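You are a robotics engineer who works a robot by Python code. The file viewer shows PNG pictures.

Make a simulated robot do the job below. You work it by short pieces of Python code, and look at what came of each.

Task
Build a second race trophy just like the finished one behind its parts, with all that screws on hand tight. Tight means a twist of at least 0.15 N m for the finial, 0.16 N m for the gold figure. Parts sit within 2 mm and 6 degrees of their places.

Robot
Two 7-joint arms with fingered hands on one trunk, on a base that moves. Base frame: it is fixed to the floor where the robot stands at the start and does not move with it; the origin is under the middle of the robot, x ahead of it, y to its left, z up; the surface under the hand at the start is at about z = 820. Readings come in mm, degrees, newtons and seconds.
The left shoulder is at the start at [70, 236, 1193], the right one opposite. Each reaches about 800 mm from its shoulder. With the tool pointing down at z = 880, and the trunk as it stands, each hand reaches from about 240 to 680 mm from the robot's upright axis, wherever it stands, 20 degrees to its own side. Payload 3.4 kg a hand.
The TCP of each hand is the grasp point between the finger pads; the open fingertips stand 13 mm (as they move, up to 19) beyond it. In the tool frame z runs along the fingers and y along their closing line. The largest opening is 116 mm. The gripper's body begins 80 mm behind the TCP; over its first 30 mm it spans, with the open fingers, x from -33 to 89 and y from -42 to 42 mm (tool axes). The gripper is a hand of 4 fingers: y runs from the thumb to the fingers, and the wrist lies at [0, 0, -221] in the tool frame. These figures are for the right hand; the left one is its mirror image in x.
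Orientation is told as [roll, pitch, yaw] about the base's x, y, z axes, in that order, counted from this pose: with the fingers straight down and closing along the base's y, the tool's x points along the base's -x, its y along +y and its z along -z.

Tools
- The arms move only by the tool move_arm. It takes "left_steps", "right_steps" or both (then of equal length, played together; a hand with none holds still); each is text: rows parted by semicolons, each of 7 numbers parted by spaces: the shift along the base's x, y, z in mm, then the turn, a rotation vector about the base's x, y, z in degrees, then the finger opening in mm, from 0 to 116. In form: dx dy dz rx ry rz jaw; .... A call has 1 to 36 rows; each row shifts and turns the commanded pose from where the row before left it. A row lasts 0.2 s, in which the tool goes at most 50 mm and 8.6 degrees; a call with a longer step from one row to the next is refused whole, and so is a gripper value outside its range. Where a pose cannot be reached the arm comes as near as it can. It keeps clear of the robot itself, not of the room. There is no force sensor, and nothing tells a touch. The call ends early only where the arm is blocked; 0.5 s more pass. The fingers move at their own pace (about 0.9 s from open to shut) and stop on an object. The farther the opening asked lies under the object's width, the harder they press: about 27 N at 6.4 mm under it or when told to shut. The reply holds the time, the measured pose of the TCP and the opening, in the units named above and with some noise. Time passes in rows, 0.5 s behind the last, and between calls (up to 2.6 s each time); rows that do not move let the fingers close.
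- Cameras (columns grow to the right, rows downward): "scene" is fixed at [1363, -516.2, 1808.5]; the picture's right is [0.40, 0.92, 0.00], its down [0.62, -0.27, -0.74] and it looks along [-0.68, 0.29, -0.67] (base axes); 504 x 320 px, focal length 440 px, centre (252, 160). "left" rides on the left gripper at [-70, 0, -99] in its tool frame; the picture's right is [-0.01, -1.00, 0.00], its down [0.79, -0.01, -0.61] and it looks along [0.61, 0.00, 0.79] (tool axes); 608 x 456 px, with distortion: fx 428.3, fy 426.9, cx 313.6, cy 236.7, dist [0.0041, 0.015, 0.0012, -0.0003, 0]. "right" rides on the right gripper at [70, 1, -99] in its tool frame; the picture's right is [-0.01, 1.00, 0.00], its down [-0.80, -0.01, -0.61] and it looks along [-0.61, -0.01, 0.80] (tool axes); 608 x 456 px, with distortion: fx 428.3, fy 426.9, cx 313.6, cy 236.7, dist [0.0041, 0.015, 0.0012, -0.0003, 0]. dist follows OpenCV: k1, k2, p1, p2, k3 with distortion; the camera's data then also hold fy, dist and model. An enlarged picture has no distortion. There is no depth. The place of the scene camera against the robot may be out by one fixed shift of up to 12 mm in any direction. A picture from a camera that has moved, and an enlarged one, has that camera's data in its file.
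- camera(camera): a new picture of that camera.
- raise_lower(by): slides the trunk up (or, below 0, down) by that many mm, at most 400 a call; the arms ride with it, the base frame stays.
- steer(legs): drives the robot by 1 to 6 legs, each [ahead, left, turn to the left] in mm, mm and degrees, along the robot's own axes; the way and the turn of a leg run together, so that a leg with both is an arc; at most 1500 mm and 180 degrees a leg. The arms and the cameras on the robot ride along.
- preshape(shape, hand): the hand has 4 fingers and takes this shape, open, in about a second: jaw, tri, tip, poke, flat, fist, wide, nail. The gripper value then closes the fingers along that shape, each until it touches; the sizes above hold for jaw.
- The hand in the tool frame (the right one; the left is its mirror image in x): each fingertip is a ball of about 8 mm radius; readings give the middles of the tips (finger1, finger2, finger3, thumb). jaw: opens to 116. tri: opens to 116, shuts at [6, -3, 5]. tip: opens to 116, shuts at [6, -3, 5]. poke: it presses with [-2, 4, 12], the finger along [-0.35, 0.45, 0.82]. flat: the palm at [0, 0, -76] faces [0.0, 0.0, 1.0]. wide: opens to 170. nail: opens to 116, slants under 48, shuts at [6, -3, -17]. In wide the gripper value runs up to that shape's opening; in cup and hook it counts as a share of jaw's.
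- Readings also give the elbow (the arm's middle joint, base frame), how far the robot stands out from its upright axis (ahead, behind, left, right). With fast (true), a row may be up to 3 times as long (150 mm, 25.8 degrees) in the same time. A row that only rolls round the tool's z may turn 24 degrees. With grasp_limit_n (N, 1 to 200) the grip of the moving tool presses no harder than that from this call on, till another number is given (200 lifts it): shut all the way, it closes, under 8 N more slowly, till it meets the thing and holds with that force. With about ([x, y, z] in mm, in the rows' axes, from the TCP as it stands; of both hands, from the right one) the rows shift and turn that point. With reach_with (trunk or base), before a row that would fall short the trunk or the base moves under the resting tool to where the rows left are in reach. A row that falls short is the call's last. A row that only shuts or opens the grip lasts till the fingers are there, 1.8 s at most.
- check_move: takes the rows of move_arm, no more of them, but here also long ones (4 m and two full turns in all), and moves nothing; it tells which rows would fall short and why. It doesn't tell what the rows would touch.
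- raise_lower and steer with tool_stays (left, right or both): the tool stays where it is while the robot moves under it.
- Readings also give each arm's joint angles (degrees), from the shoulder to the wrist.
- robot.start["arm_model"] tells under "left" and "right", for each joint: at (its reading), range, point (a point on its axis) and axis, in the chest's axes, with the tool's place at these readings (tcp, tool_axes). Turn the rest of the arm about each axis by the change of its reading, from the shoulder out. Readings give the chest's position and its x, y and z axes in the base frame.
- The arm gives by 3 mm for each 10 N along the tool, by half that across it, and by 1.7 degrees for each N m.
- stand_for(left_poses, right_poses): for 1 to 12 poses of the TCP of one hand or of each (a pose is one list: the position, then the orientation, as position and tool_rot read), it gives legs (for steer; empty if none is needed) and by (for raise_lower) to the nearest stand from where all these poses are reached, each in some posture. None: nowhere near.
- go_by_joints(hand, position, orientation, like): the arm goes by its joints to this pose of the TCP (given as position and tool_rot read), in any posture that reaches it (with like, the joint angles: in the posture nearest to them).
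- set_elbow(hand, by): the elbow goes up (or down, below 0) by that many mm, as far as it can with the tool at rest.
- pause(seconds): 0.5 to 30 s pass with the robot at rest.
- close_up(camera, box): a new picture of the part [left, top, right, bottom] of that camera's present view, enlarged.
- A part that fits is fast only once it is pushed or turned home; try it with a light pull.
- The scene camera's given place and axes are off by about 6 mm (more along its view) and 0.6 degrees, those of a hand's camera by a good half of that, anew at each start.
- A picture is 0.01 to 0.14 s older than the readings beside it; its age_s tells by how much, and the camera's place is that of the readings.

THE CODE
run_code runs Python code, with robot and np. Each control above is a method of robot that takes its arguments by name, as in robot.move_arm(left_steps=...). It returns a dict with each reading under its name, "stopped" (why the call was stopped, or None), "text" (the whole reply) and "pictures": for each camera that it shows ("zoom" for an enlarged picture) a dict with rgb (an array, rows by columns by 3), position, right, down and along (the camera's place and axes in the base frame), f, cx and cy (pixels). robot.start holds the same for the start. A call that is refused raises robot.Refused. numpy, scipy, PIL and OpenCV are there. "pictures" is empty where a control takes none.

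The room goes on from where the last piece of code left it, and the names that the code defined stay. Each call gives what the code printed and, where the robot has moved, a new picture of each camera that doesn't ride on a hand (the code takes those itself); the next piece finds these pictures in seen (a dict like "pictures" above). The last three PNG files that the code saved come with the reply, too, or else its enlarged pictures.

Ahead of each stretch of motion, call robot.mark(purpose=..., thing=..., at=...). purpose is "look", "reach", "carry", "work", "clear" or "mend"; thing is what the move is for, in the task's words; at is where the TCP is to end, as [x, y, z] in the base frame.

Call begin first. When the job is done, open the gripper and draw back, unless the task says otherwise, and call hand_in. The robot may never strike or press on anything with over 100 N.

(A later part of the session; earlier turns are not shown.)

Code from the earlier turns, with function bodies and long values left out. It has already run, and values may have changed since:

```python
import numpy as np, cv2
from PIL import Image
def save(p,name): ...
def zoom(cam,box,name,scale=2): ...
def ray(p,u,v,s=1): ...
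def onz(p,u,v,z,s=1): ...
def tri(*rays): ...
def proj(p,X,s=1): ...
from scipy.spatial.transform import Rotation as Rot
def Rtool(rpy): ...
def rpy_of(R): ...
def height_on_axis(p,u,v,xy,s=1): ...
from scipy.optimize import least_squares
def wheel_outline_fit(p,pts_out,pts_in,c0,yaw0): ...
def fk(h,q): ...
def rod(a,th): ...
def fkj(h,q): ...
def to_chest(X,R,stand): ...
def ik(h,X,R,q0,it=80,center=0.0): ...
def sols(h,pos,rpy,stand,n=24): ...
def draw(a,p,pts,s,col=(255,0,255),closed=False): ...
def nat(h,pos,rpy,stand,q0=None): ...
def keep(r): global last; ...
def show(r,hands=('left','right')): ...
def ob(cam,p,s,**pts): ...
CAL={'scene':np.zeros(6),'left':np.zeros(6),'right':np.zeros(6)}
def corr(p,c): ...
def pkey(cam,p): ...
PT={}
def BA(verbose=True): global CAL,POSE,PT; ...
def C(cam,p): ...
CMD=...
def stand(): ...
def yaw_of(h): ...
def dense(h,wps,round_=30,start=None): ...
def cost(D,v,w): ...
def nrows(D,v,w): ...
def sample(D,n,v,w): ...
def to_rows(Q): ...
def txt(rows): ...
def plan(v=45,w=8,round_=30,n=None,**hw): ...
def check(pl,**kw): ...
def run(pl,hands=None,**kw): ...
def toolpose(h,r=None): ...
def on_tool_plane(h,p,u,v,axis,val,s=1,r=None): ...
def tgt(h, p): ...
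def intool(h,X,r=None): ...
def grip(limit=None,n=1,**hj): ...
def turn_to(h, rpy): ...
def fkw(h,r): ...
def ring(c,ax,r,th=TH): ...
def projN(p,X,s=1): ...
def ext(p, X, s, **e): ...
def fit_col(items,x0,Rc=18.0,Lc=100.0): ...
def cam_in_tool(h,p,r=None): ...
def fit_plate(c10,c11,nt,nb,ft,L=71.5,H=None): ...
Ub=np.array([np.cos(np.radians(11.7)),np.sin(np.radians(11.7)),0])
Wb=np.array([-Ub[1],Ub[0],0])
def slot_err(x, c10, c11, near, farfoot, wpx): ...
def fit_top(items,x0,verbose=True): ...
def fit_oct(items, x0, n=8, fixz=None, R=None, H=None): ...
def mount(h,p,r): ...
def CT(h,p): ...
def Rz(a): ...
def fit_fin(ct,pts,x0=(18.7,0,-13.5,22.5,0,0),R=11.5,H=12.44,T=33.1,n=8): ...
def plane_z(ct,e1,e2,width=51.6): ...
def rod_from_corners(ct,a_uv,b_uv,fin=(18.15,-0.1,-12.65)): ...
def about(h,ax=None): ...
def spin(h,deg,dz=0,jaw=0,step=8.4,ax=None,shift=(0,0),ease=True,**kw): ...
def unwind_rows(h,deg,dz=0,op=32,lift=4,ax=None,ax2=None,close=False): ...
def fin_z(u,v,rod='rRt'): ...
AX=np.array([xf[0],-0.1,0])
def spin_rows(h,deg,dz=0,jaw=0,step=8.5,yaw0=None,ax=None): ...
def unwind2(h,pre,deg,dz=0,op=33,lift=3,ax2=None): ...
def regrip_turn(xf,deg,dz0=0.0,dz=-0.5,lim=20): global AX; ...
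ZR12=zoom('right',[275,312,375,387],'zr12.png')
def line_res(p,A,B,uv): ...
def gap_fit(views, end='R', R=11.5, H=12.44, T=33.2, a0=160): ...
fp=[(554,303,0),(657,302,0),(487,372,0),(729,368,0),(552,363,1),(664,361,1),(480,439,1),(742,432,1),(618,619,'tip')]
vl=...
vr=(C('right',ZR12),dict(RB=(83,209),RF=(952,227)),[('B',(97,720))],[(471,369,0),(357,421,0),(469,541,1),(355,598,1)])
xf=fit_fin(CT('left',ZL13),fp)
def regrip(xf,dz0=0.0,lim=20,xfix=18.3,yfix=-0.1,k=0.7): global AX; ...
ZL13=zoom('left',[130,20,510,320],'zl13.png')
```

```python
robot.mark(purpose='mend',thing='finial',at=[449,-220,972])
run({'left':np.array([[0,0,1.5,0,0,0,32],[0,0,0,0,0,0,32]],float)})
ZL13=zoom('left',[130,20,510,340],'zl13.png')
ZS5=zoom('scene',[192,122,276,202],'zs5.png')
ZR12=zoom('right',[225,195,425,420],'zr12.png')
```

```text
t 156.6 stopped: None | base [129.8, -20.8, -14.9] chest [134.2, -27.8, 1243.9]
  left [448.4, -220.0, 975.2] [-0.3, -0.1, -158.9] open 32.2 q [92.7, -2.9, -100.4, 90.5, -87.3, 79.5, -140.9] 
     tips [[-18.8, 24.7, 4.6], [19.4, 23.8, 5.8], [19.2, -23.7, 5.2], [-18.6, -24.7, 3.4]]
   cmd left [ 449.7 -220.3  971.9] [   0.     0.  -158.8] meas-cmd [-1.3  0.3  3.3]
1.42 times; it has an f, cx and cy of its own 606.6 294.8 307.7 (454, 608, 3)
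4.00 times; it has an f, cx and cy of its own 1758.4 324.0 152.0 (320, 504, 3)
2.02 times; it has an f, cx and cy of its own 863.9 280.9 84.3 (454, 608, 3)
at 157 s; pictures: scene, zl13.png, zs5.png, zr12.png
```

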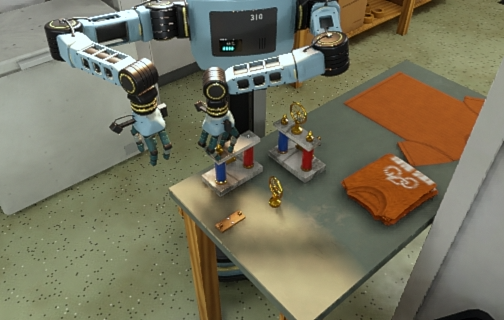

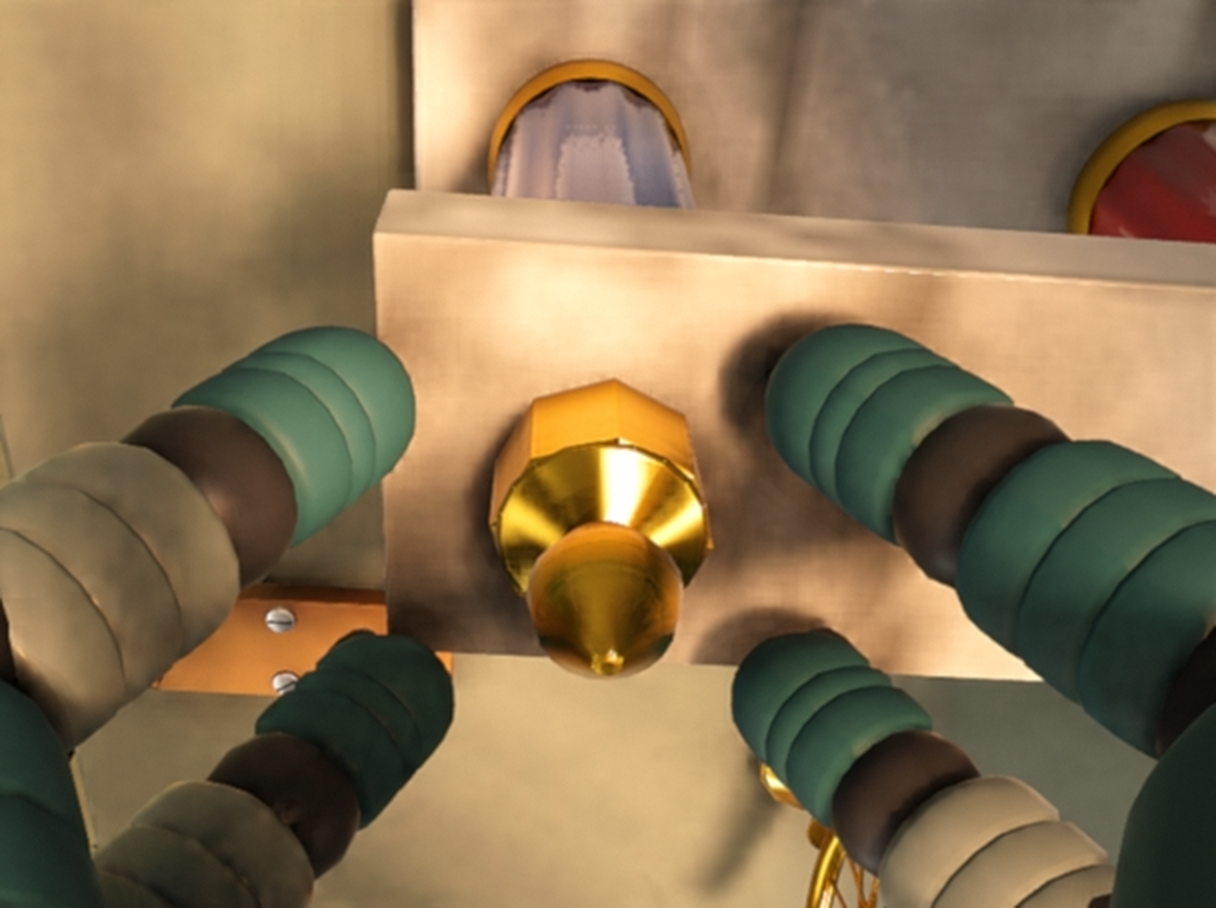

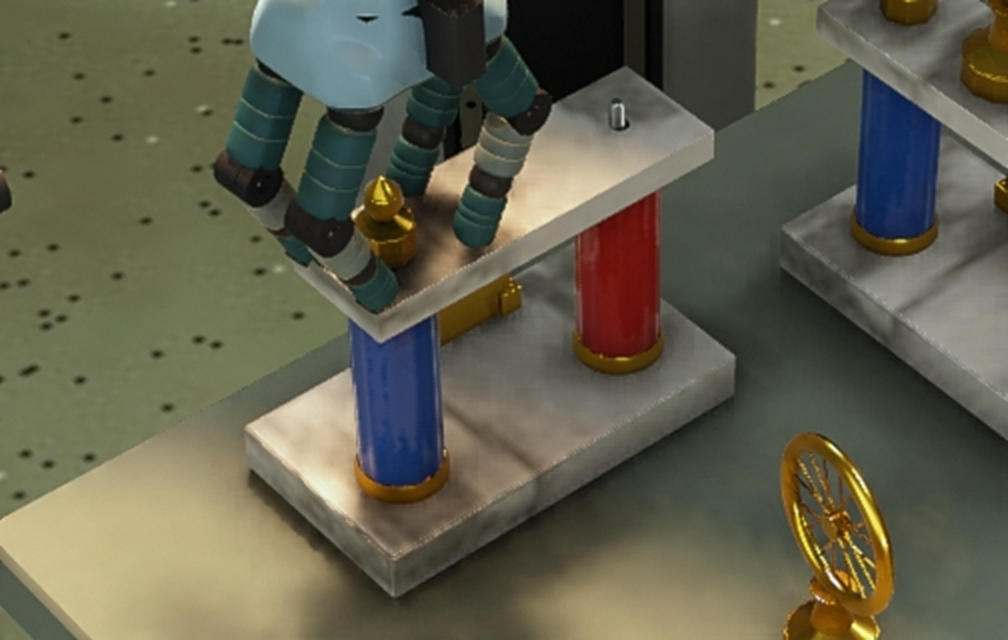

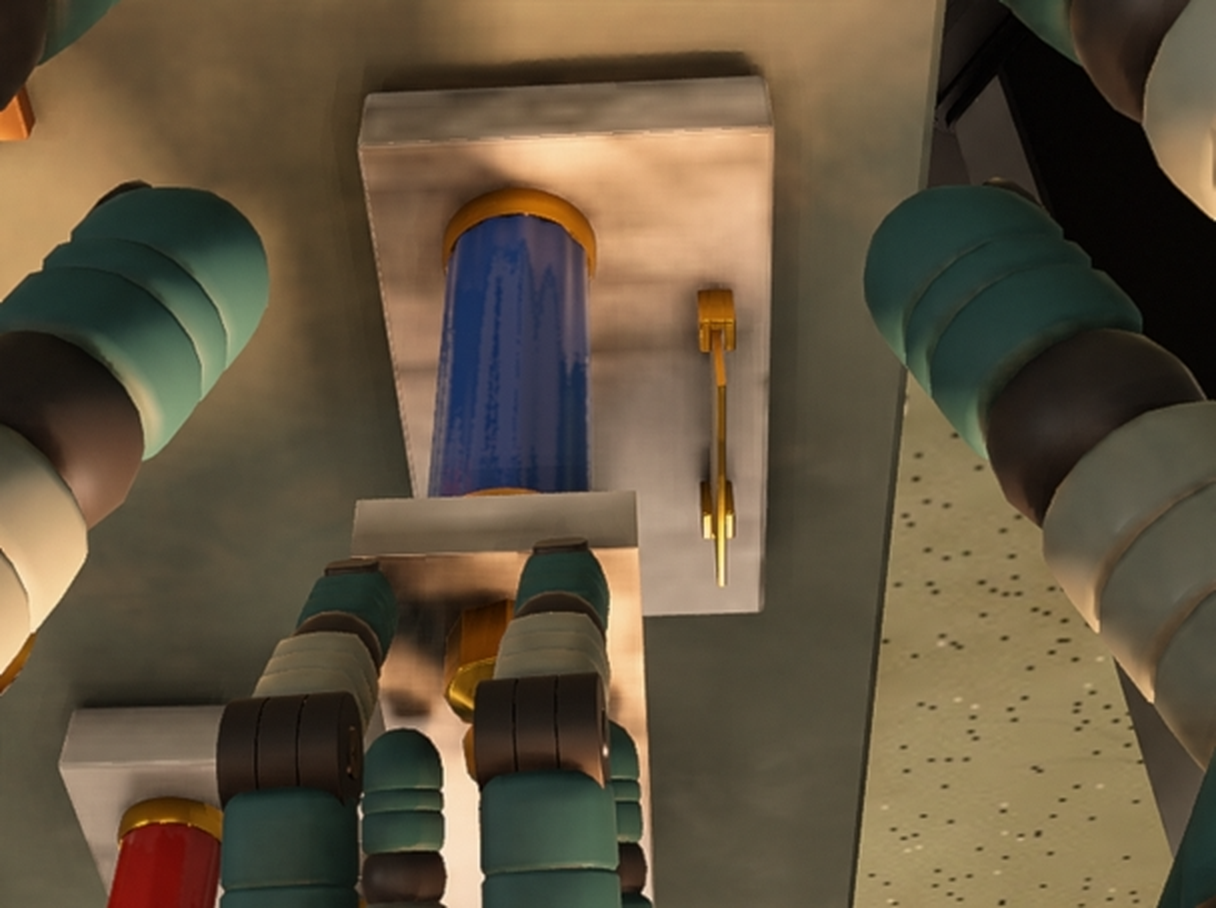

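```python
B0={k:PT[k].copy() for k in ('bBR','bBL','bFR','bFL','rRt','rLt','rRb','rLb','cL','cR')}; MID0=(B0['rRb']+B0['rLb'])/2; YAW0=11.6
def fit_base(views):
    def T(x,X): return MID0*[1,1,0]+Rz(x[2])@(X-MID0*[1,1,0])+[x[0],x[1],0]
    def res(x): return np.concatenate([(proj(p,T(x,B0[k]),2)-uv)/2/p['f']*np.linalg.norm(B0[k]-p['position']) for p,pts in views for k,uv in pts.items()])
    r=least_squares(res,[0,0,0]); global Ub,Wb
    for k in B0: PT[k]=T(r.x,B0[k])
    a=np.radians(YAW0+r.x[2]); Ub=np.array([np.cos(a),np.sin(a),0]); Wb=np.array([-Ub[1],Ub[0],0])
    print('base shift',r.x.round(2),'yaw',np.degrees(a).round(2),'rms',np.sqrt(np.mean(r.fun**2)).round(2),'rods',PT['rRt'],PT['rLt']); return np.degrees(a)
BY=fit_base([(C('scene',ZS5),dict(bBR=(393,559),bBL=(735,357),bFR=(246,430),rLt=(616.5,101))),(C('right',ZR12),dict(bBR=(358,147),bFR=(775,126),bFL=(763,612)))])
fp=[(615,379,0),(532,401,0),(686,418,0),(621,437,1),(530,459,1),(713,547,1),(608,662,'tip')]
xf=fit_fin(CT('left',ZL13),fp,x0=(3,0,-17,-8,0,0))
vl=(corr(ZL13,CAL['left']),dict(RF=(373,233),RFb=(387,189)),[('F',(1216,287)),('B',(455,652)),('B',(1030,680)),('R',(386,630))],fp)
vs=(C('scene',ZS5),dict(RB=(381,318),LB=(714,130),LF=(628,66),RBb=(382,343),LBb=(714,156)),[],[(382,178,'tip')])
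vr=(C('right',ZR12),dict(RB=(351,557),RF=(638,547),RBb=(356,500),RFb=(635,491)),[('F',(654,900))],[(462,611,0),(507,599,0)])
x=gap_fit([vl,vs,vr],a0=-158.9+xf[3])
```

```text
base shift [9.55 2.8  5.47] yaw 17.07 rms 0.67 rods [ 444.88 -221.05  968.87] [ 412.64 -116.02  968.89]
finial bottom xyz, corner, tilt x,y [  4.32  -0.57 -15.64  -7.42   0.62   0.92] rms 0.102
finial [ 444.35 -222.21  957.7  -166.47] gap 1.0 rms 0.158
at 157 s; pictures: none, as the robot has not moved
```

```python
endc=(PT['bFR']+PT['bBR'])/2; phi=52
zt=np.sin(np.radians(phi))*Wb+np.array([0,0,-np.cos(np.radians(phi))]); yt=-Ub; Rg=np.c_[np.cross(yt,zt),yt,zt]
low=endc+11*Wb; low[2]=833.0
G=low-Rg@np.array([19,0,5.]); print('end',endc,'grasp',G,rpy_of(Rg))
tR=Rot.from_matrix(Rg@CMD['right']['R'].T).as_rotvec(degrees=True)
plR=plan(v=32,w=7,n=16,right=[(G-75*zt+[0,0,25],tR*0.95,116),(G-35*zt,tR,116),(G,tR,112)],round_=[40,15])['right']
dL=Rz(yaw_of('left'))@[4.3,-0.57,0]; tot=126-yaw_of('left')
rowsL=np.array([[dL[0],dL[1],1,0,0,6,32]]+[[0,0,0,0,0,(tot-12)/14,32]]*14+[[0,0,0,0,0,6,32]],float)
pl={'right':plR,'left':rowsL}; r=check(pl); print((np.cumsum(plR[:,:3],0)+CMD['right']['p']).round(0))
```

```text
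end [ 442.66 -254.36  843.51] grasp [ 437.15 -236.42  851.05] [ -0.   -52.   107.07]
{'right': 16, 'left': 16} every row is in reach
left fingertips at the last pose, as now bent (base frame): [[413.0, -220.0, 970.0], [436.0, -250.0, 970.0], [475.0, -222.0, 970.0], [453.0, -192.0, 971.0]]
right fingertips at the last pose, as now bent (base frame): [[408.0, -253.0, 832.0], [402.0, -231.0, 862.0], [464.0, -212.0, 863.0], [471.0, -234.0, 833.0]]
[[ 479. -404. 1053.]
 [ 476. -393. 1040.]
 [ 474. -382. 1027.]
 [ 472. -371. 1014.]
 [ 469. -360. 1001.]
 [ 467. -349.  988.]
 [ 464. -338.  975.]
 [ 462. -327.  962.]
 [ 459. -316.  949.]
 [ 457. -303.  934.]
 [ 454. -291.  917.]
 [ 450. -279.  899.]
 [ 447. -268.  881.]
 [ 443. -254.  866.]
 [ 439. -242.  856.]
 [ 437. -236.  851.]]
at 157 s; pictures: scene
```

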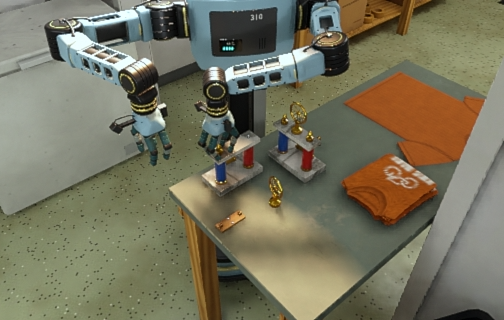

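```python
robot.mark(purpose='reach',thing='trophy base',at=[437,-236,851])
run(pl)
R8=robot.camera(camera='right')['pictures']['right']; save(R8,'r8.png')
ZS5=zoom('scene',[160,110,290,230],'zs5.png')
```

```text
t 160.4 stopped: None | base [129.8, -20.8, -14.9] chest [133.7, -27.6, 1239.2]
  right [437.5, -236.4, 849.9] [0.0, -51.9, 106.5] open 113.1 q [63.2, 52.1, -100.2, 90.5, -49.0, 61.8, -18.1] 
     tips [[18.4, 63.9, 5.8], [-18.7, 63.3, 4.3], [-19.5, -63.1, 4.8], [18.9, -64.7, 5.4]]
  left [444.9, -220.9, 974.8] [0.1, -0.3, 126.1] open 32.6 q [101.7, -5.1, -107.3, 91.2, -78.1, 71.8, 143.5] 
     tips [[-18.8, 24.7, 4.6], [19.4, 23.8, 5.8], [19.2, -23.7, 5.2], [-18.6, -24.7, 3.4]]
   cmd right [ 437.2 -236.4  851.1] [  0.  -52.  107.1] meas-cmd [ 0.3  0.  -1.2]
   cmd left [ 445.5 -221.3  972.9] [  0.   0. 126.] meas-cmd [-0.6  0.4  1.9]
2.67 times; it has an f, cx and cy of its own 1172.3 324.0 133.3 (320, 504, 3)
at 160 s; pictures: scene, r8.png, zs5.png
```

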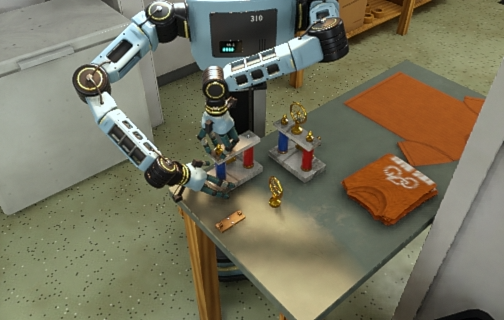

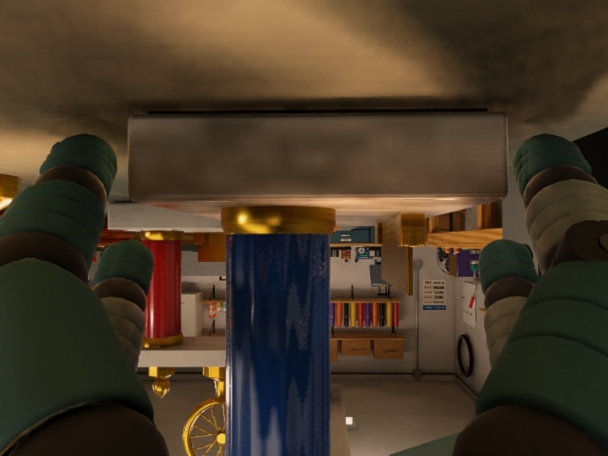

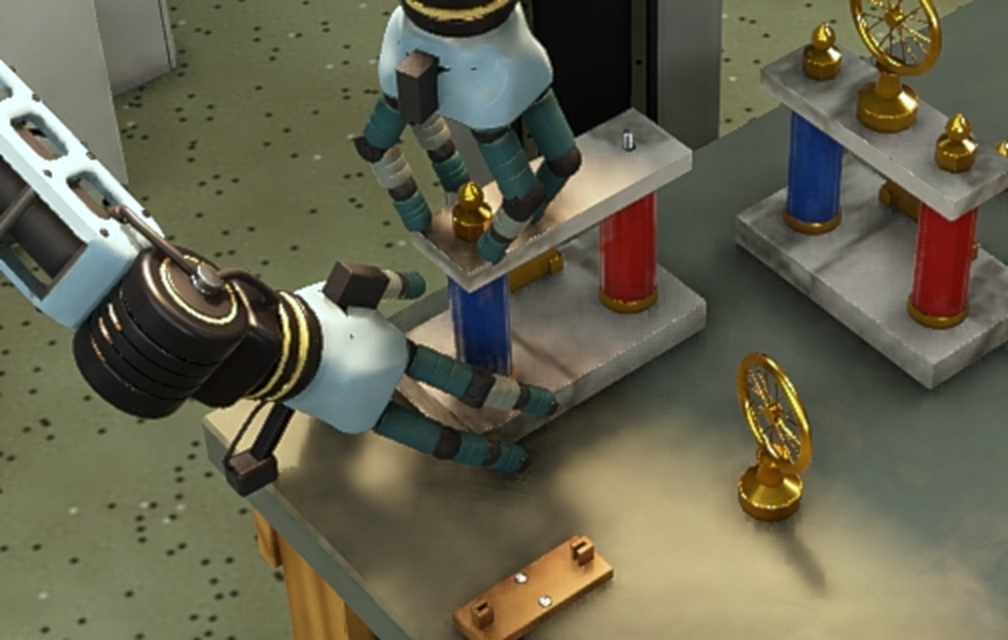

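```python
robot.mark(purpose='work',thing='trophy base',at=[437,-236,851])
grip(200,n=3,right=80)
R8=robot.camera(camera='right')['pictures']['right']; save(R8,'r8.png')
ZL13=zoom('left',[130,20,510,340],'zl13.png')
```

```text
t 162.3 stopped: None | base [129.8, -20.8, -14.9] chest [133.6, -27.8, 1239.2]
  right [437.4, -236.2, 849.6] [-0.1, -52.1, 106.7] open 83.8 q [63.1, 52.0, -100.1, 90.3, -48.9, 61.9, -18.3] 
     tips [[18.2, 54.7, 3.7], [-18.2, 43.7, 6.3], [-18.8, -42.8, 5.5], [18.8, -52.8, 3.8]]
   cmd right [ 437.2 -236.4  851.1] [  0.  -52.  107.1] meas-cmd [ 0.2  0.2 -1.5]
1.42 times; it has an f, cx and cy of its own 606.6 294.8 307.7 (454, 608, 3)
at 162 s; pictures: scene, r8.png, zl13.png
```

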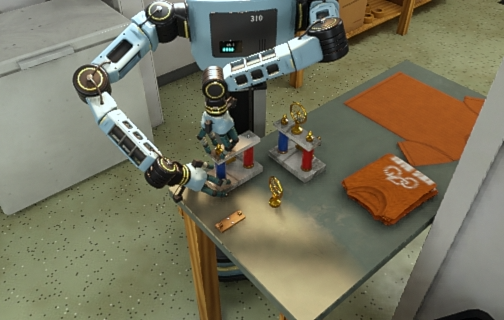

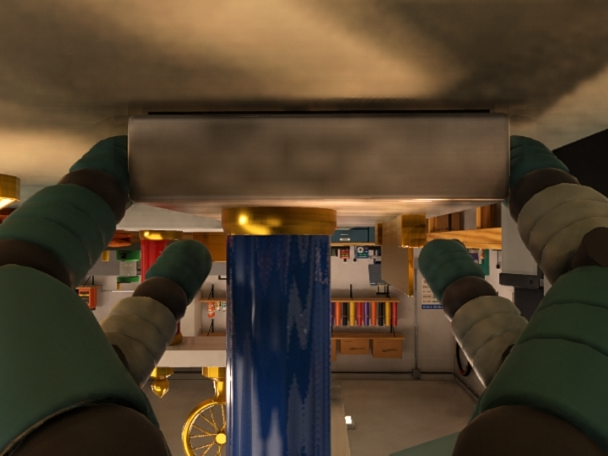

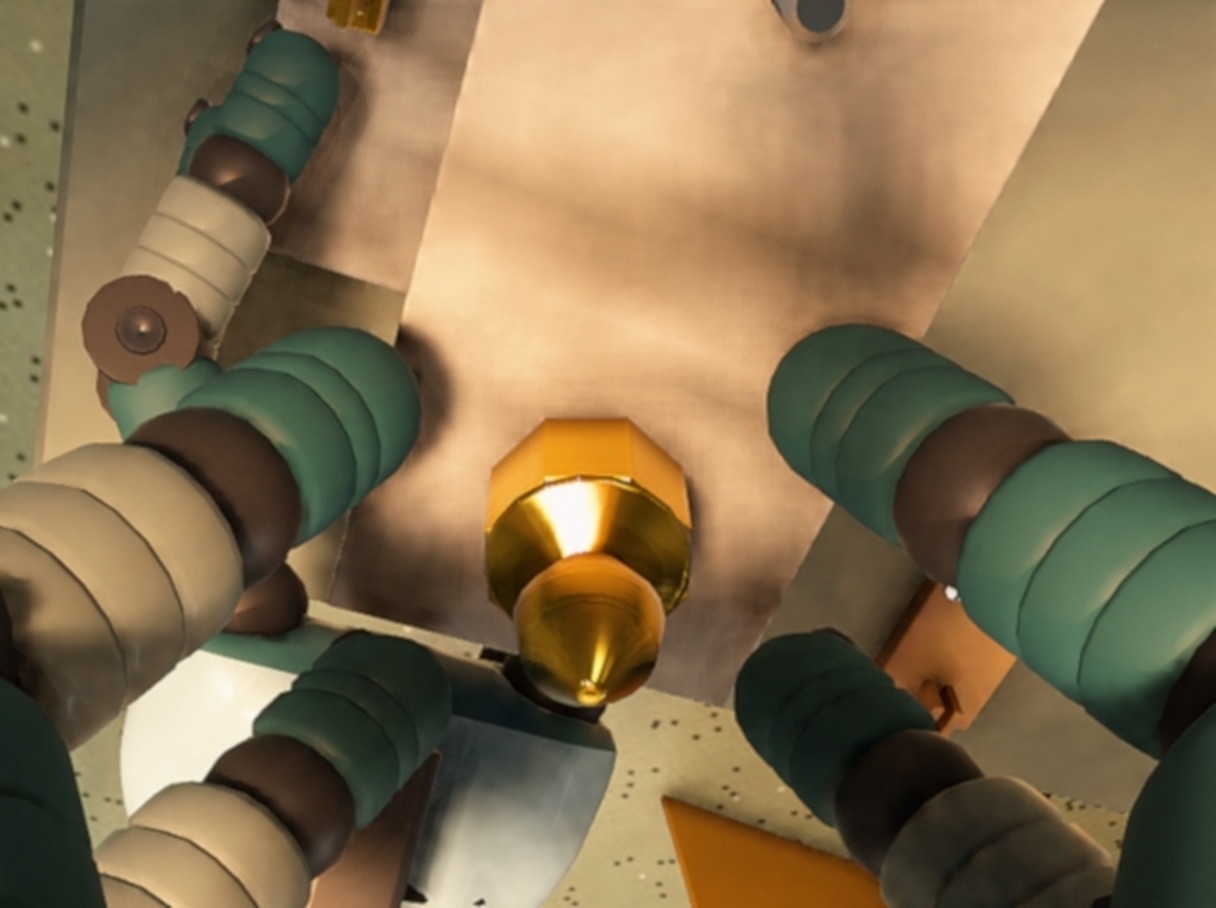

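```python
ct=CT('left',ZL13)
xf=fit_fin(ct,[(546,419,0),(629,418,0),(492,469,0),(683,467,0),(544,480,1),(633,479,1),(485,534,1),(691,531,1),(591,690,'tip')],x0=(0,0,-16,22.5,0,0))
print([onz(ct,u,v,-4.7,2) for u,v in((421,400),(767,398))])
a=xf[3]-22.5; y=yaw_of('left'); F=Rz(y)@[xf[0],xf[1],0]; d=F-Rz(y+a)@[18.4,0,0]; dz=xf[2]+14.0
run({'left':np.array([[d[0]*.55,d[1]*.55,dz*.4,0,0,a*.5,30],[d[0]*.45,d[1]*.45,dz*.6,0,0,a*.5,27]],float)})
ZL13=zoom('left',[200,70,440,250],'zl13.png')
```

```text
finial bottom xyz, corner, tilt x,y [ -0.6    0.68 -18.04  22.97   0.16  -0.29] rms 0.136
[array([19.13, 16.68, -4.7 ]), array([ 19.29, -16.31,  -4.7 ])]
t 163.3 stopped: None | base [129.8, -20.8, -14.9] chest [133.3, -27.5, 1239.3]
  left [455.0, -236.0, 972.0] [0.1, -0.4, 126.4] open 25.8 q [100.3, -7.9, -107.3, 85.0, -77.5, 72.8, 140.7] 
     tips [[-18.5, 20.7, 5.1], [19.1, 21.0, 5.2], [19.3, -22.3, 3.8], [-19.0, -21.0, 5.4]]
   cmd left [ 456.2 -237.   968.9] [  0.    0.  126.5] meas-cmd [-1.2  1.   3.1]
2.52 times; it has an f, cx and cy of its own 1077.4 287.7 420.9 (454, 608, 3)
at 163 s; pictures: scene, zl13.png
```

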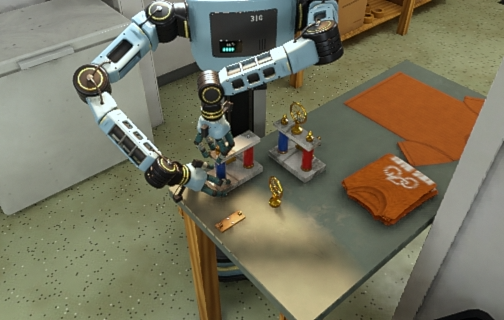

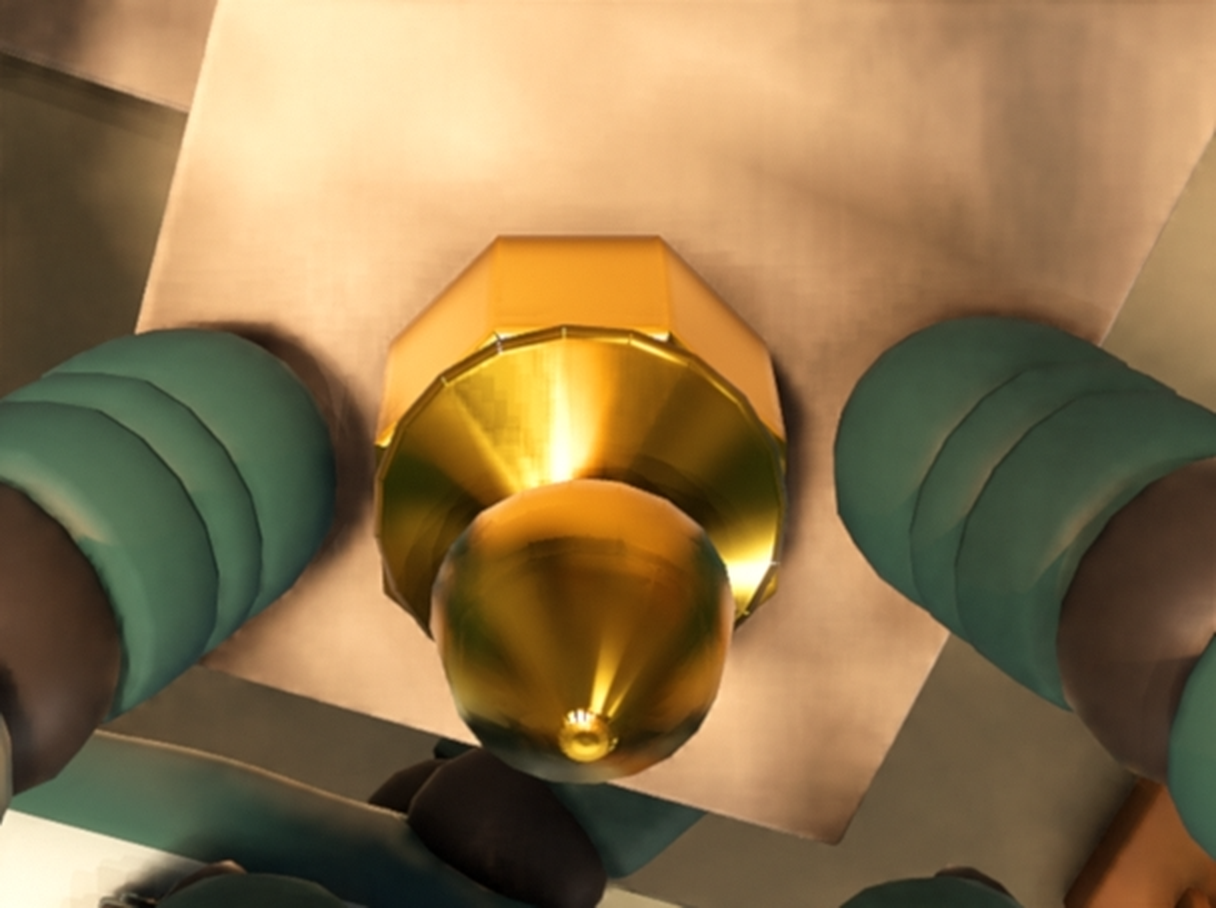

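```python
ct=CT('left',ZL13)
xf=fit_fin(ct,[(497,236,0),(660,236,0),(390,344,0),(767,345,0),(491,333,1),(670,334,1),(375,445,1),(786,446,1),(383,591,1),(776,594,1),(588,735,'tip')])
def ball_center(ct,pts,xplane=None,z=-5.0):
    # tip ball from points on its outline; radius free, height fixed
    def res(x): return [np.linalg.norm(np.cross(np.array([x[0],x[1],z])-o,d))-x[2] for o,d in (ray(ct,u,v,2) for u,v in pts)]
    r=least_squares(res,[19,20*np.sign(600-pts[0][0]),8]); return r.x.round(2),np.abs(r.fun).max().round(2)
print(ball_center(ct,[(335,478),(322,414),(290,368),(245,338),(195,328),(330,522)],z=-5.1),ball_center(ct,[(835,458),(847,402),(880,357),(930,326),(990,315),(840,512)],z=-5.4))
```

```text
finial bottom xyz, corner, tilt x,y [ 17.21   0.44 -13.75  22.19   0.25   0.26] rms 0.08
(array([18.07, 21.31,  7.72]), np.float64(0.07)) (array([ 18.47, -21.24,   7.81]), np.float64(0.08))
at 163 s; pictures: none, as the robot has not moved
```

```python
d=Rz(yaw_of('left'))@[-1.0,0.3,0]
robot.mark(purpose='work',thing='finial',at=[445,-221,970])
run({'left':np.array([[d[0],d[1],0,0,0,0,23]]+[[0,0,0,0,0,0,0]]*5,float)},grasp_limit_n=200)
AX=np.array([18.9,0,0.])
Za=zoom('left',[200,70,440,250],'za.png',1)
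spin('left',-30,step=7)
ZL13=zoom('left',[200,70,440,250],'zl13.png')
```

```text
t 165.4 stopped: None | base [129.8, -20.8, -14.9] chest [134.0, -27.8, 1239.2]
  left [455.7, -237.7, 970.1] [0.1, -0.2, 126.4] open 18.7 q [100.1, -8.0, -107.4, 84.8, -77.7, 72.5, 140.7] 
     tips [[-18.5, 12.9, 3.5], [18.3, 1.9, -1.5], [18.8, -5.4, -1.0], [-19.0, -14.0, 1.8]]
   cmd left [ 456.6 -238.   968.9] [  0.    0.  126.5] meas-cmd [-0.9  0.3  1.2]
2.52 times; it has an f, cx and cy of its own 1077.4 287.7 420.9 (454, 608, 3)
t 167.2 stopped: None | base [129.8, -20.8, -14.9] chest [133.5, -28.0, 1239.2]
  left [447.6, -241.2, 970.3] [0.1, -0.3, 96.9] open 17.5 q [98.7, -8.8, -106.0, 84.8, -79.4, 73.8, 112.8] 
     tips [[-18.8, 13.2, 3.6], [18.3, 1.9, -1.5], [18.8, -5.4, -1.0], [-19.6, -13.9, 3.0]]
   cmd [ 447.4 -241.6  968.9] [ 0.   0.  96.5] meas-cmd [0.2 0.4 1.4]
2.52 times; it has an f, cx and cy of its own 1077.4 287.7 420.9 (454, 608, 3)
at 167 s; pictures: scene, za.png, zl13.png
```

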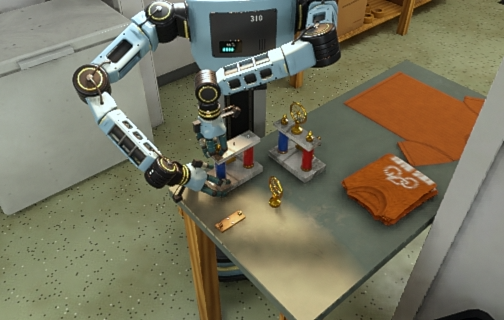

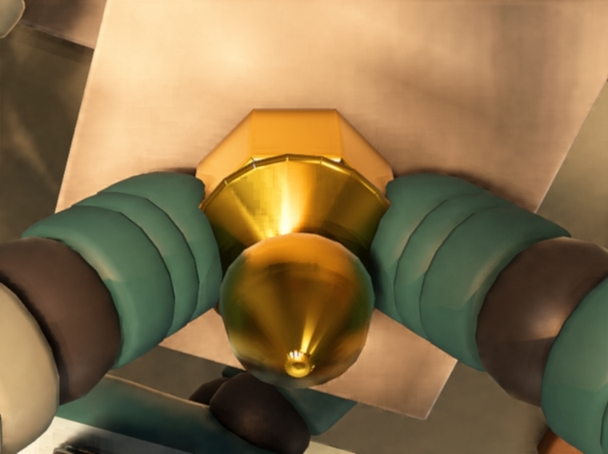

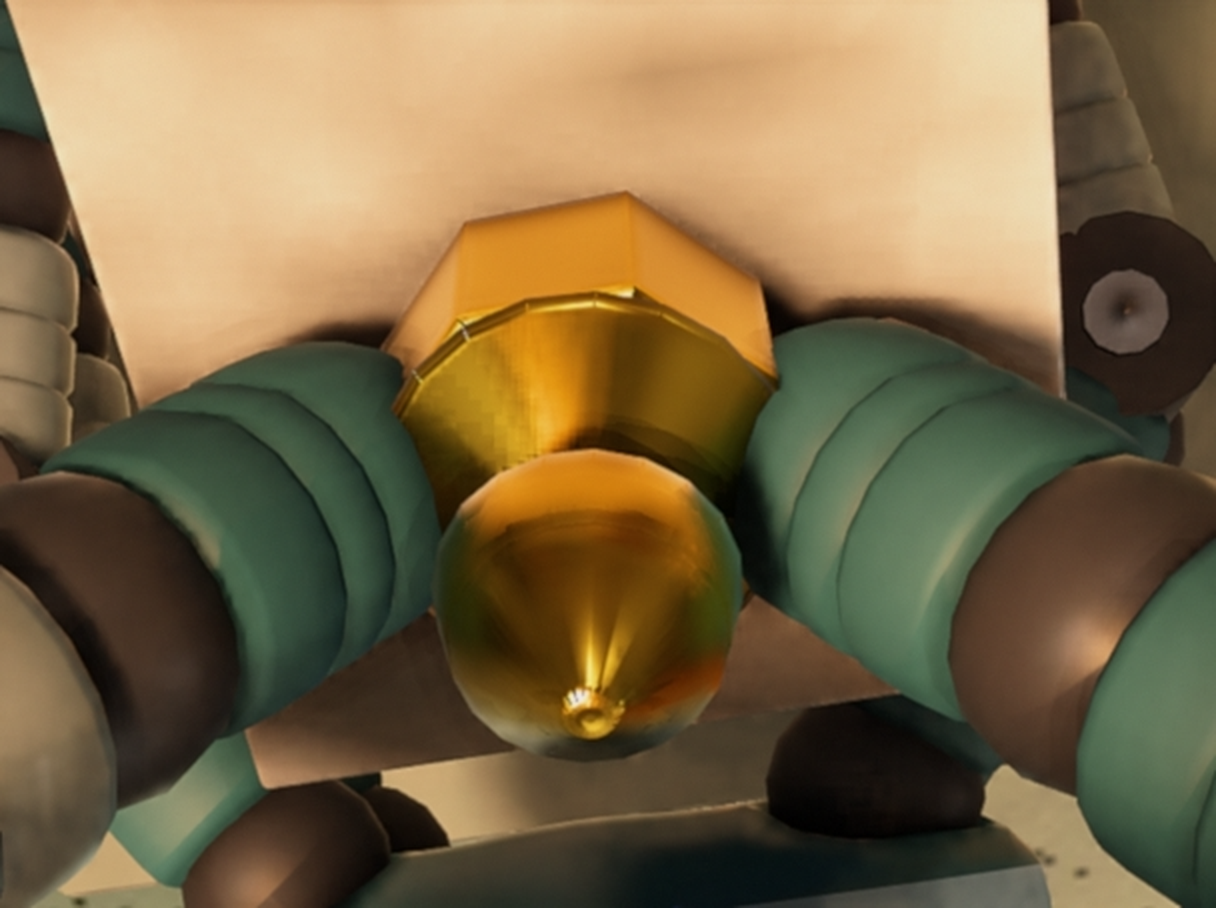

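```python
def plate_dir(ct,z,e1):
    a,b=[onz(ct,*q,z,2) for q in e1]; return np.degrees(np.arctan2(*(b-a)[[1,0]]))
ct=CT('left',ZL13)
xf=fit_fin(ct,[(466,223,0),(627,191,0),(762,283,0),(457,320,1),(635,287,1),(594,712,'tip')],x0=(18.5,0,-13.5,35,0,0))
pd=plate_dir(ct,-13.8,[(1062,395),(1048,0)]),plate_dir(ct,-13.8,[(134,410),(8,0)]); print('plate dir in hand',pd,'finial corner vs plate',(xf[3]-np.mean(pd))%45)
print('before',(22.19-np.mean([plate_dir(ct,-13.8,[(137,330),(219,0)]),plate_dir(ct,-13.8,[(1103,342),(1216,130)])]))%45)
spin('left',-14,step=5)
ZL13=zoom('left',[200,70,440,250],'zl13.png')
print(last['right_position'],last['right_tool_rot'],last['right_fingertips'])
```

```text
finial bottom xyz, corner, tilt x,y [ 19.68   0.07 -12.02  33.59   0.1    0.32] rms 0.076
plate dir in hand (np.float64(9.705059024964427), np.float64(9.110420617580544)) finial corner vs plate 24.18545540843239
before 41.61408672569317
t 168.7 stopped: None | base [129.8, -20.8, -14.9] chest [134.2, -27.8, 1239.2]
  left [441.6, -241.0, 969.7] [0.2, -0.3, 82.9] open 17.5 q [98.2, -9.0, -105.3, 85.2, -80.1, 74.5, 99.7] 
     tips [[-18.8, 13.2, 3.6], [18.3, 1.9, -1.5], [18.8, -5.4, -1.0], [-19.3, -13.3, 3.5]]
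   cmd [ 442.8 -241.5  968.9] [ 0.   0.  82.5] meas-cmd [-1.2  0.5  0.8]
2.52 times; it has an f, cx and cy of its own 1077.4 287.7 420.9 (454, 608, 3)
[437.7, -235.4, 848.9] [0.1, -51.8, 106.6] [[18.2, 54.7, 3.7], [-19.3, 22.3, 3.5], [-18.3, -33.3, 5.7], [18.7, -51.3, 4.2]]
at 169 s; pictures: scene, zl13.png
```

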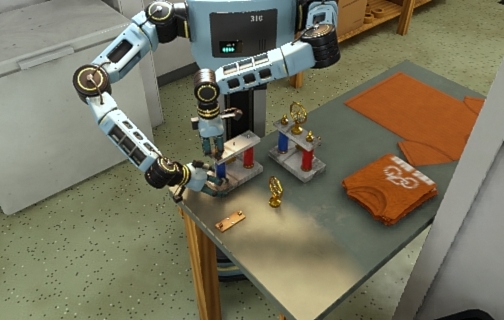

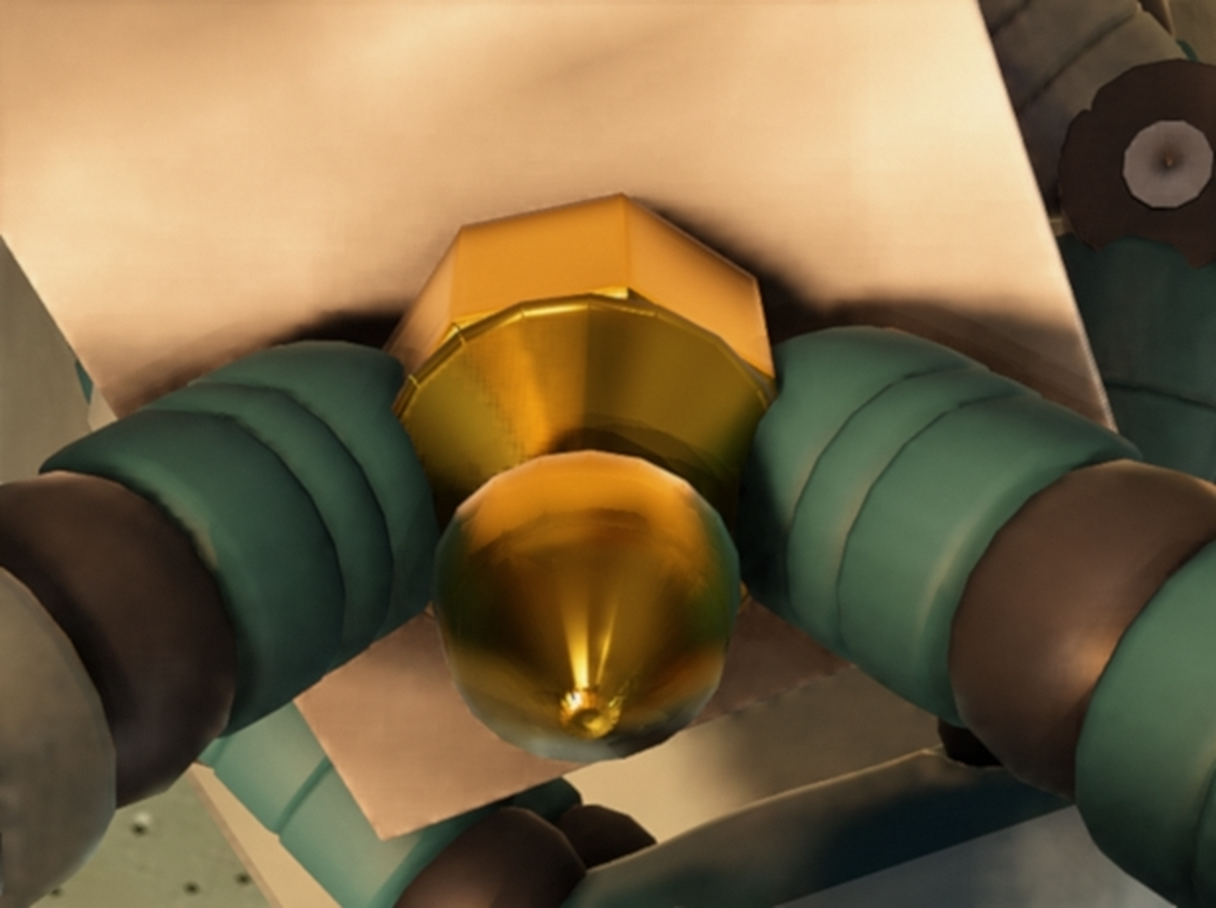

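```python
import inspect
pA=zoom('left',[160,20,480,300],'a.png')
sA=zoom('scene',[192,122,276,202],'b.png')
full=robot.camera(camera='left')['pictures']['left']; Image.fromarray(full['rgb']).resize((1216,912),Image.LANCZOS).save('c.png')
```

```text
1.62 times; it has an f, cx and cy of its own 693.0 293.5 351.6 (454, 608, 3)
4.00 times; it has an f, cx and cy of its own 1758.4 324.0 152.0 (320, 504, 3)
at 169 s; pictures: a.png, b.png, c.png
```

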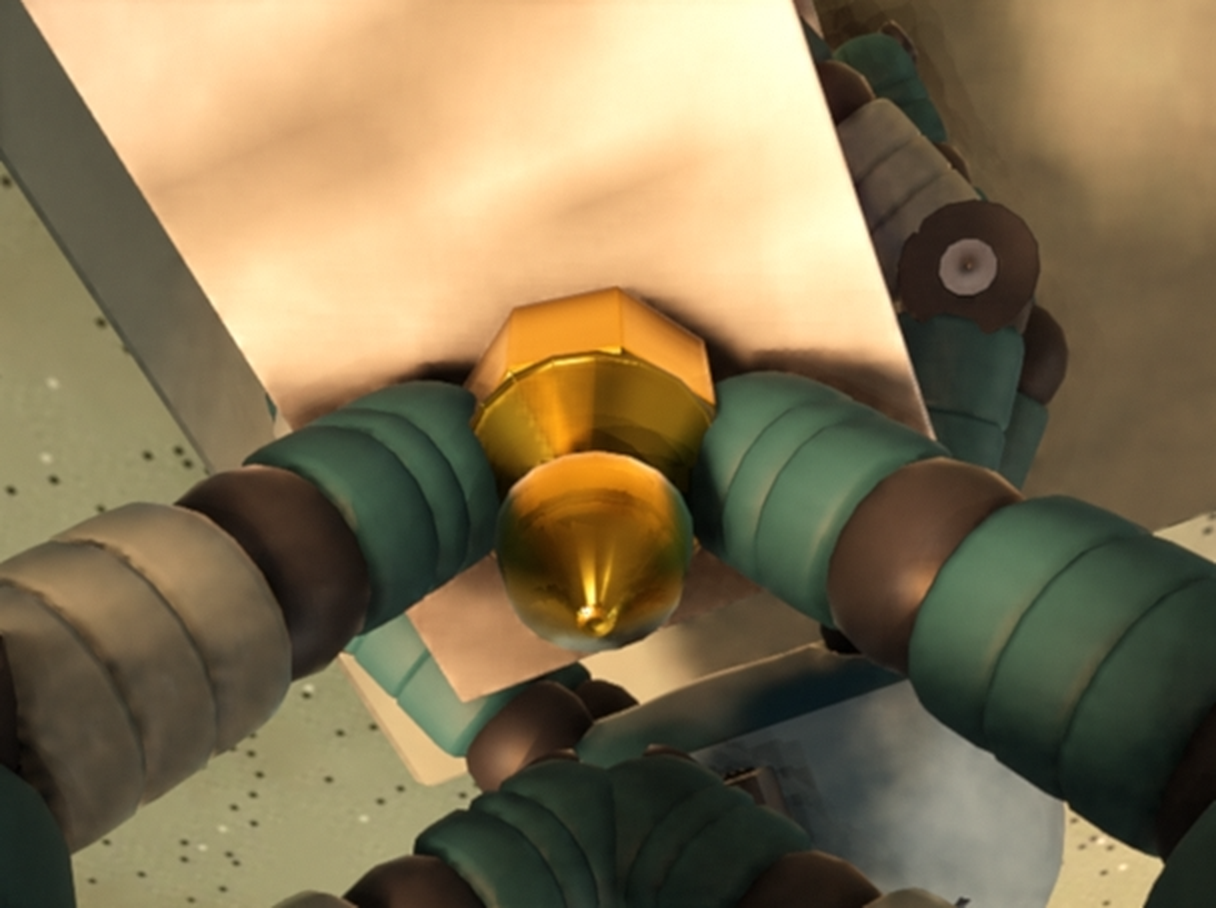

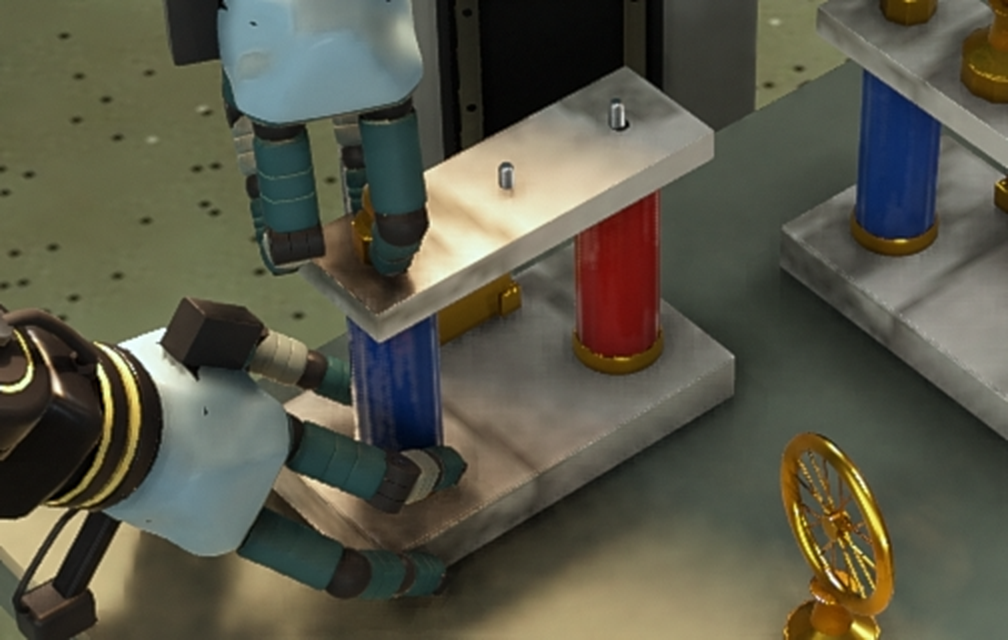

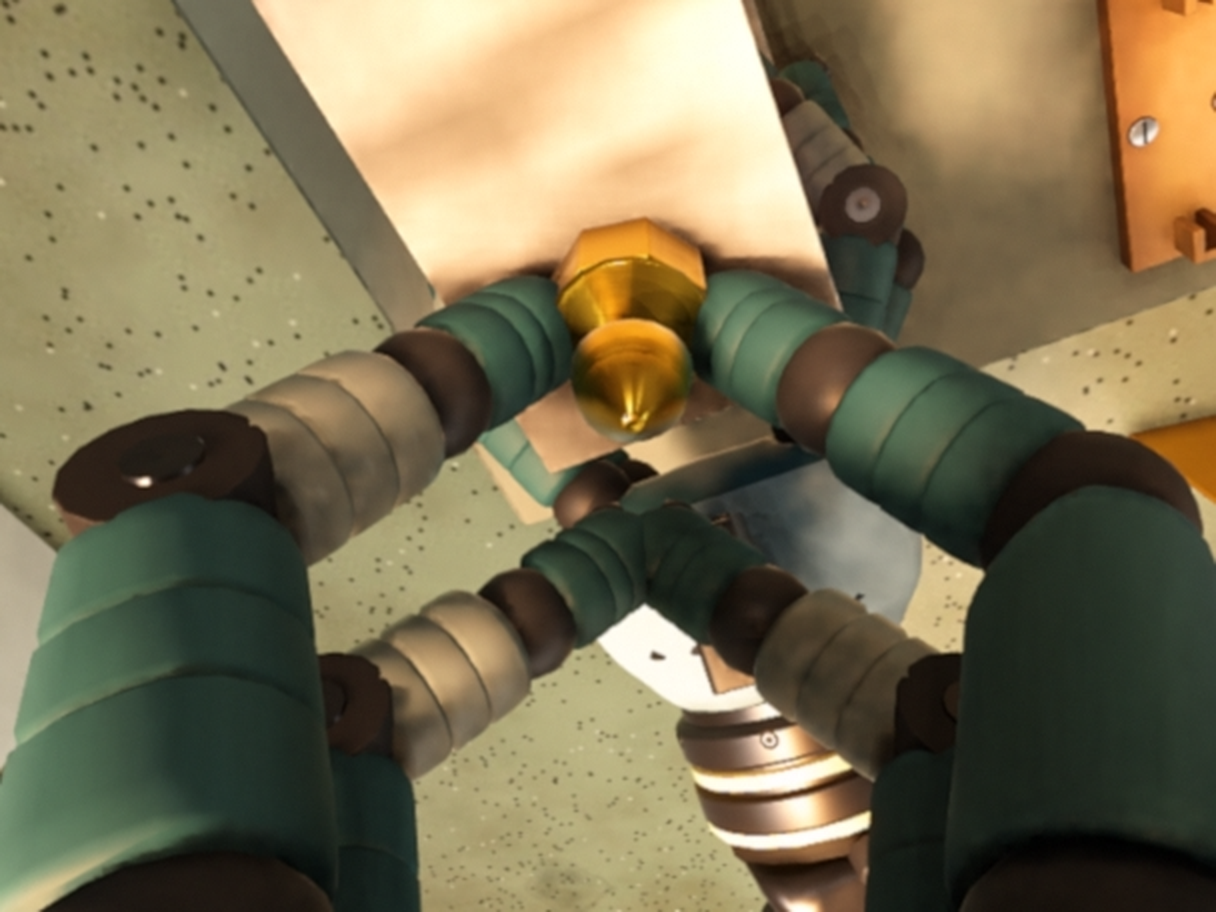

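```python
xA=fit_fin(CT('left',pA),[(512,307,0),(616,287,0),(705,343,0),(510,372,1),(621,350,1),(594,620,'tip')],x0=(18.7,0,-13.5,33,0,0))
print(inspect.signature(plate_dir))
robot.mark(purpose='work',thing='finial',at=[443,-241,969])
r=spin('left',-20,jaw=0)
pB=zoom('left',[160,20,480,300],'a.png')
```

```text
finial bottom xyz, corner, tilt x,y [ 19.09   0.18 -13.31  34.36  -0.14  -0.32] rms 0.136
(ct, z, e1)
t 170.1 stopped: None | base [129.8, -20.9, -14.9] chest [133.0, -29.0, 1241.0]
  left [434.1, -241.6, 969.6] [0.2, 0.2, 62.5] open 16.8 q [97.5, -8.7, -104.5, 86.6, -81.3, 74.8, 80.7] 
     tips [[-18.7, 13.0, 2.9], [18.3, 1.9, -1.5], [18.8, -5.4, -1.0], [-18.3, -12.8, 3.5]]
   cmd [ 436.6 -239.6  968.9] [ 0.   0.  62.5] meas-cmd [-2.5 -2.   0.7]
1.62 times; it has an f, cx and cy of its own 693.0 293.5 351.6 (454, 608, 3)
at 170 s; pictures: scene, a.png
```

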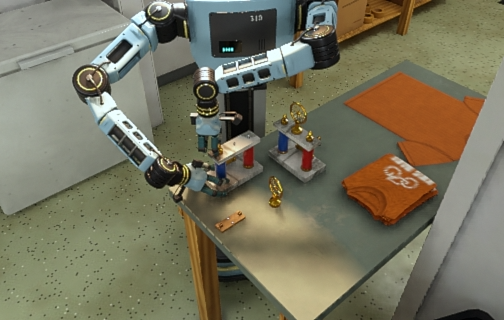

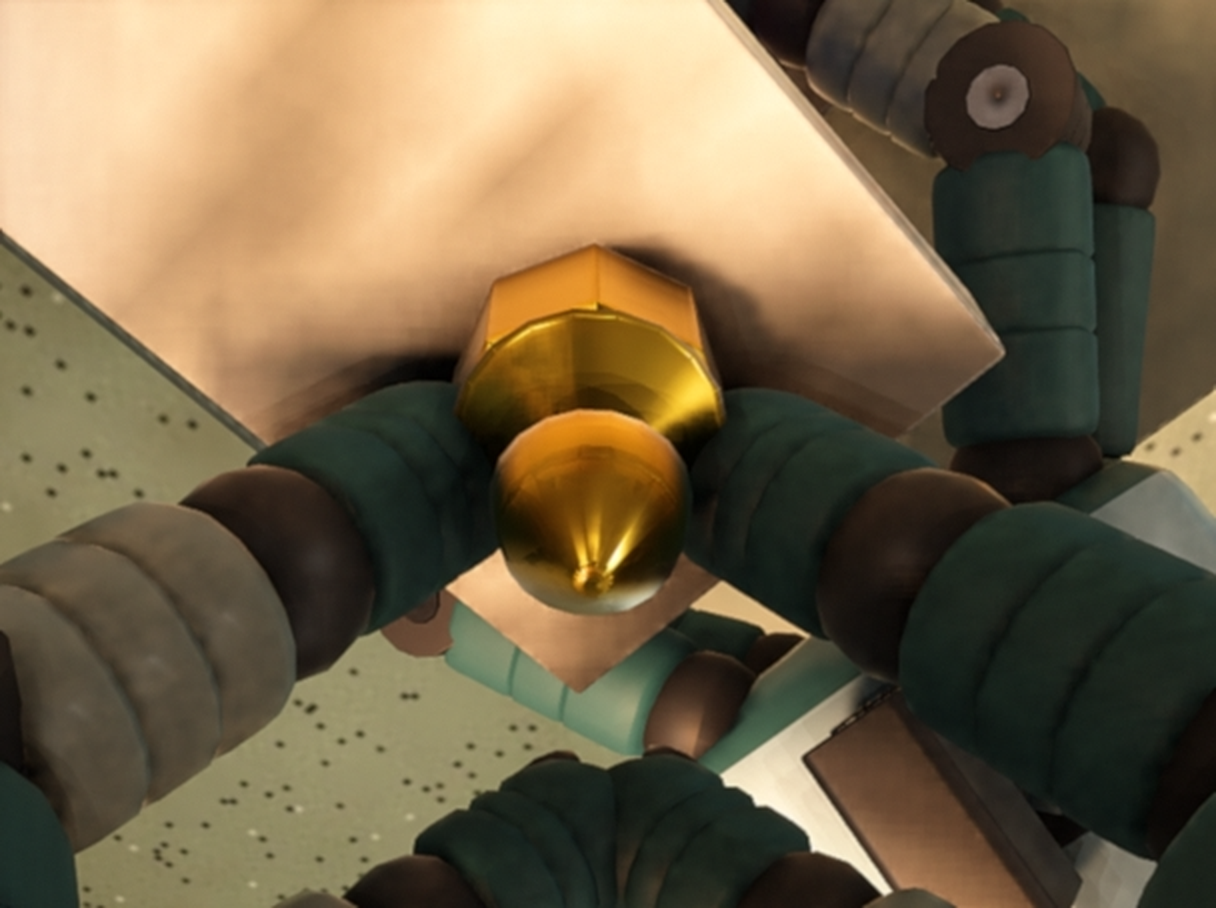

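```python
xB=fit_fin(CT('left',pB),[(495,280,0),(596,243,0),(691,286,0),(488,344,1),(598,306,1),(701,351,1),(592,579,'tip')],x0=(22,0,-13.5,43,0,0))
sB=zoom('scene',[192,122,276,202],'b.png')
pB2=zoom('left',[260,70,360,145],'c.png')
print(AX, robot.start['arm_model'].keys())
```

```text
finial bottom xyz, corner, tilt x,y [ 22.22   0.3  -14.47  42.93  -0.18  -1.33] rms 0.119
4.00 times; it has an f, cx and cy of its own 1758.4 324.0 152.0 (320, 504, 3)
6.04 times; it has an f, cx and cy of its own 2585.1 325.5 1009.8 (454, 608, 3)
[18.9  0.   0. ] dict_keys(['left', 'right'])
at 170 s; pictures: b.png, c.png
```

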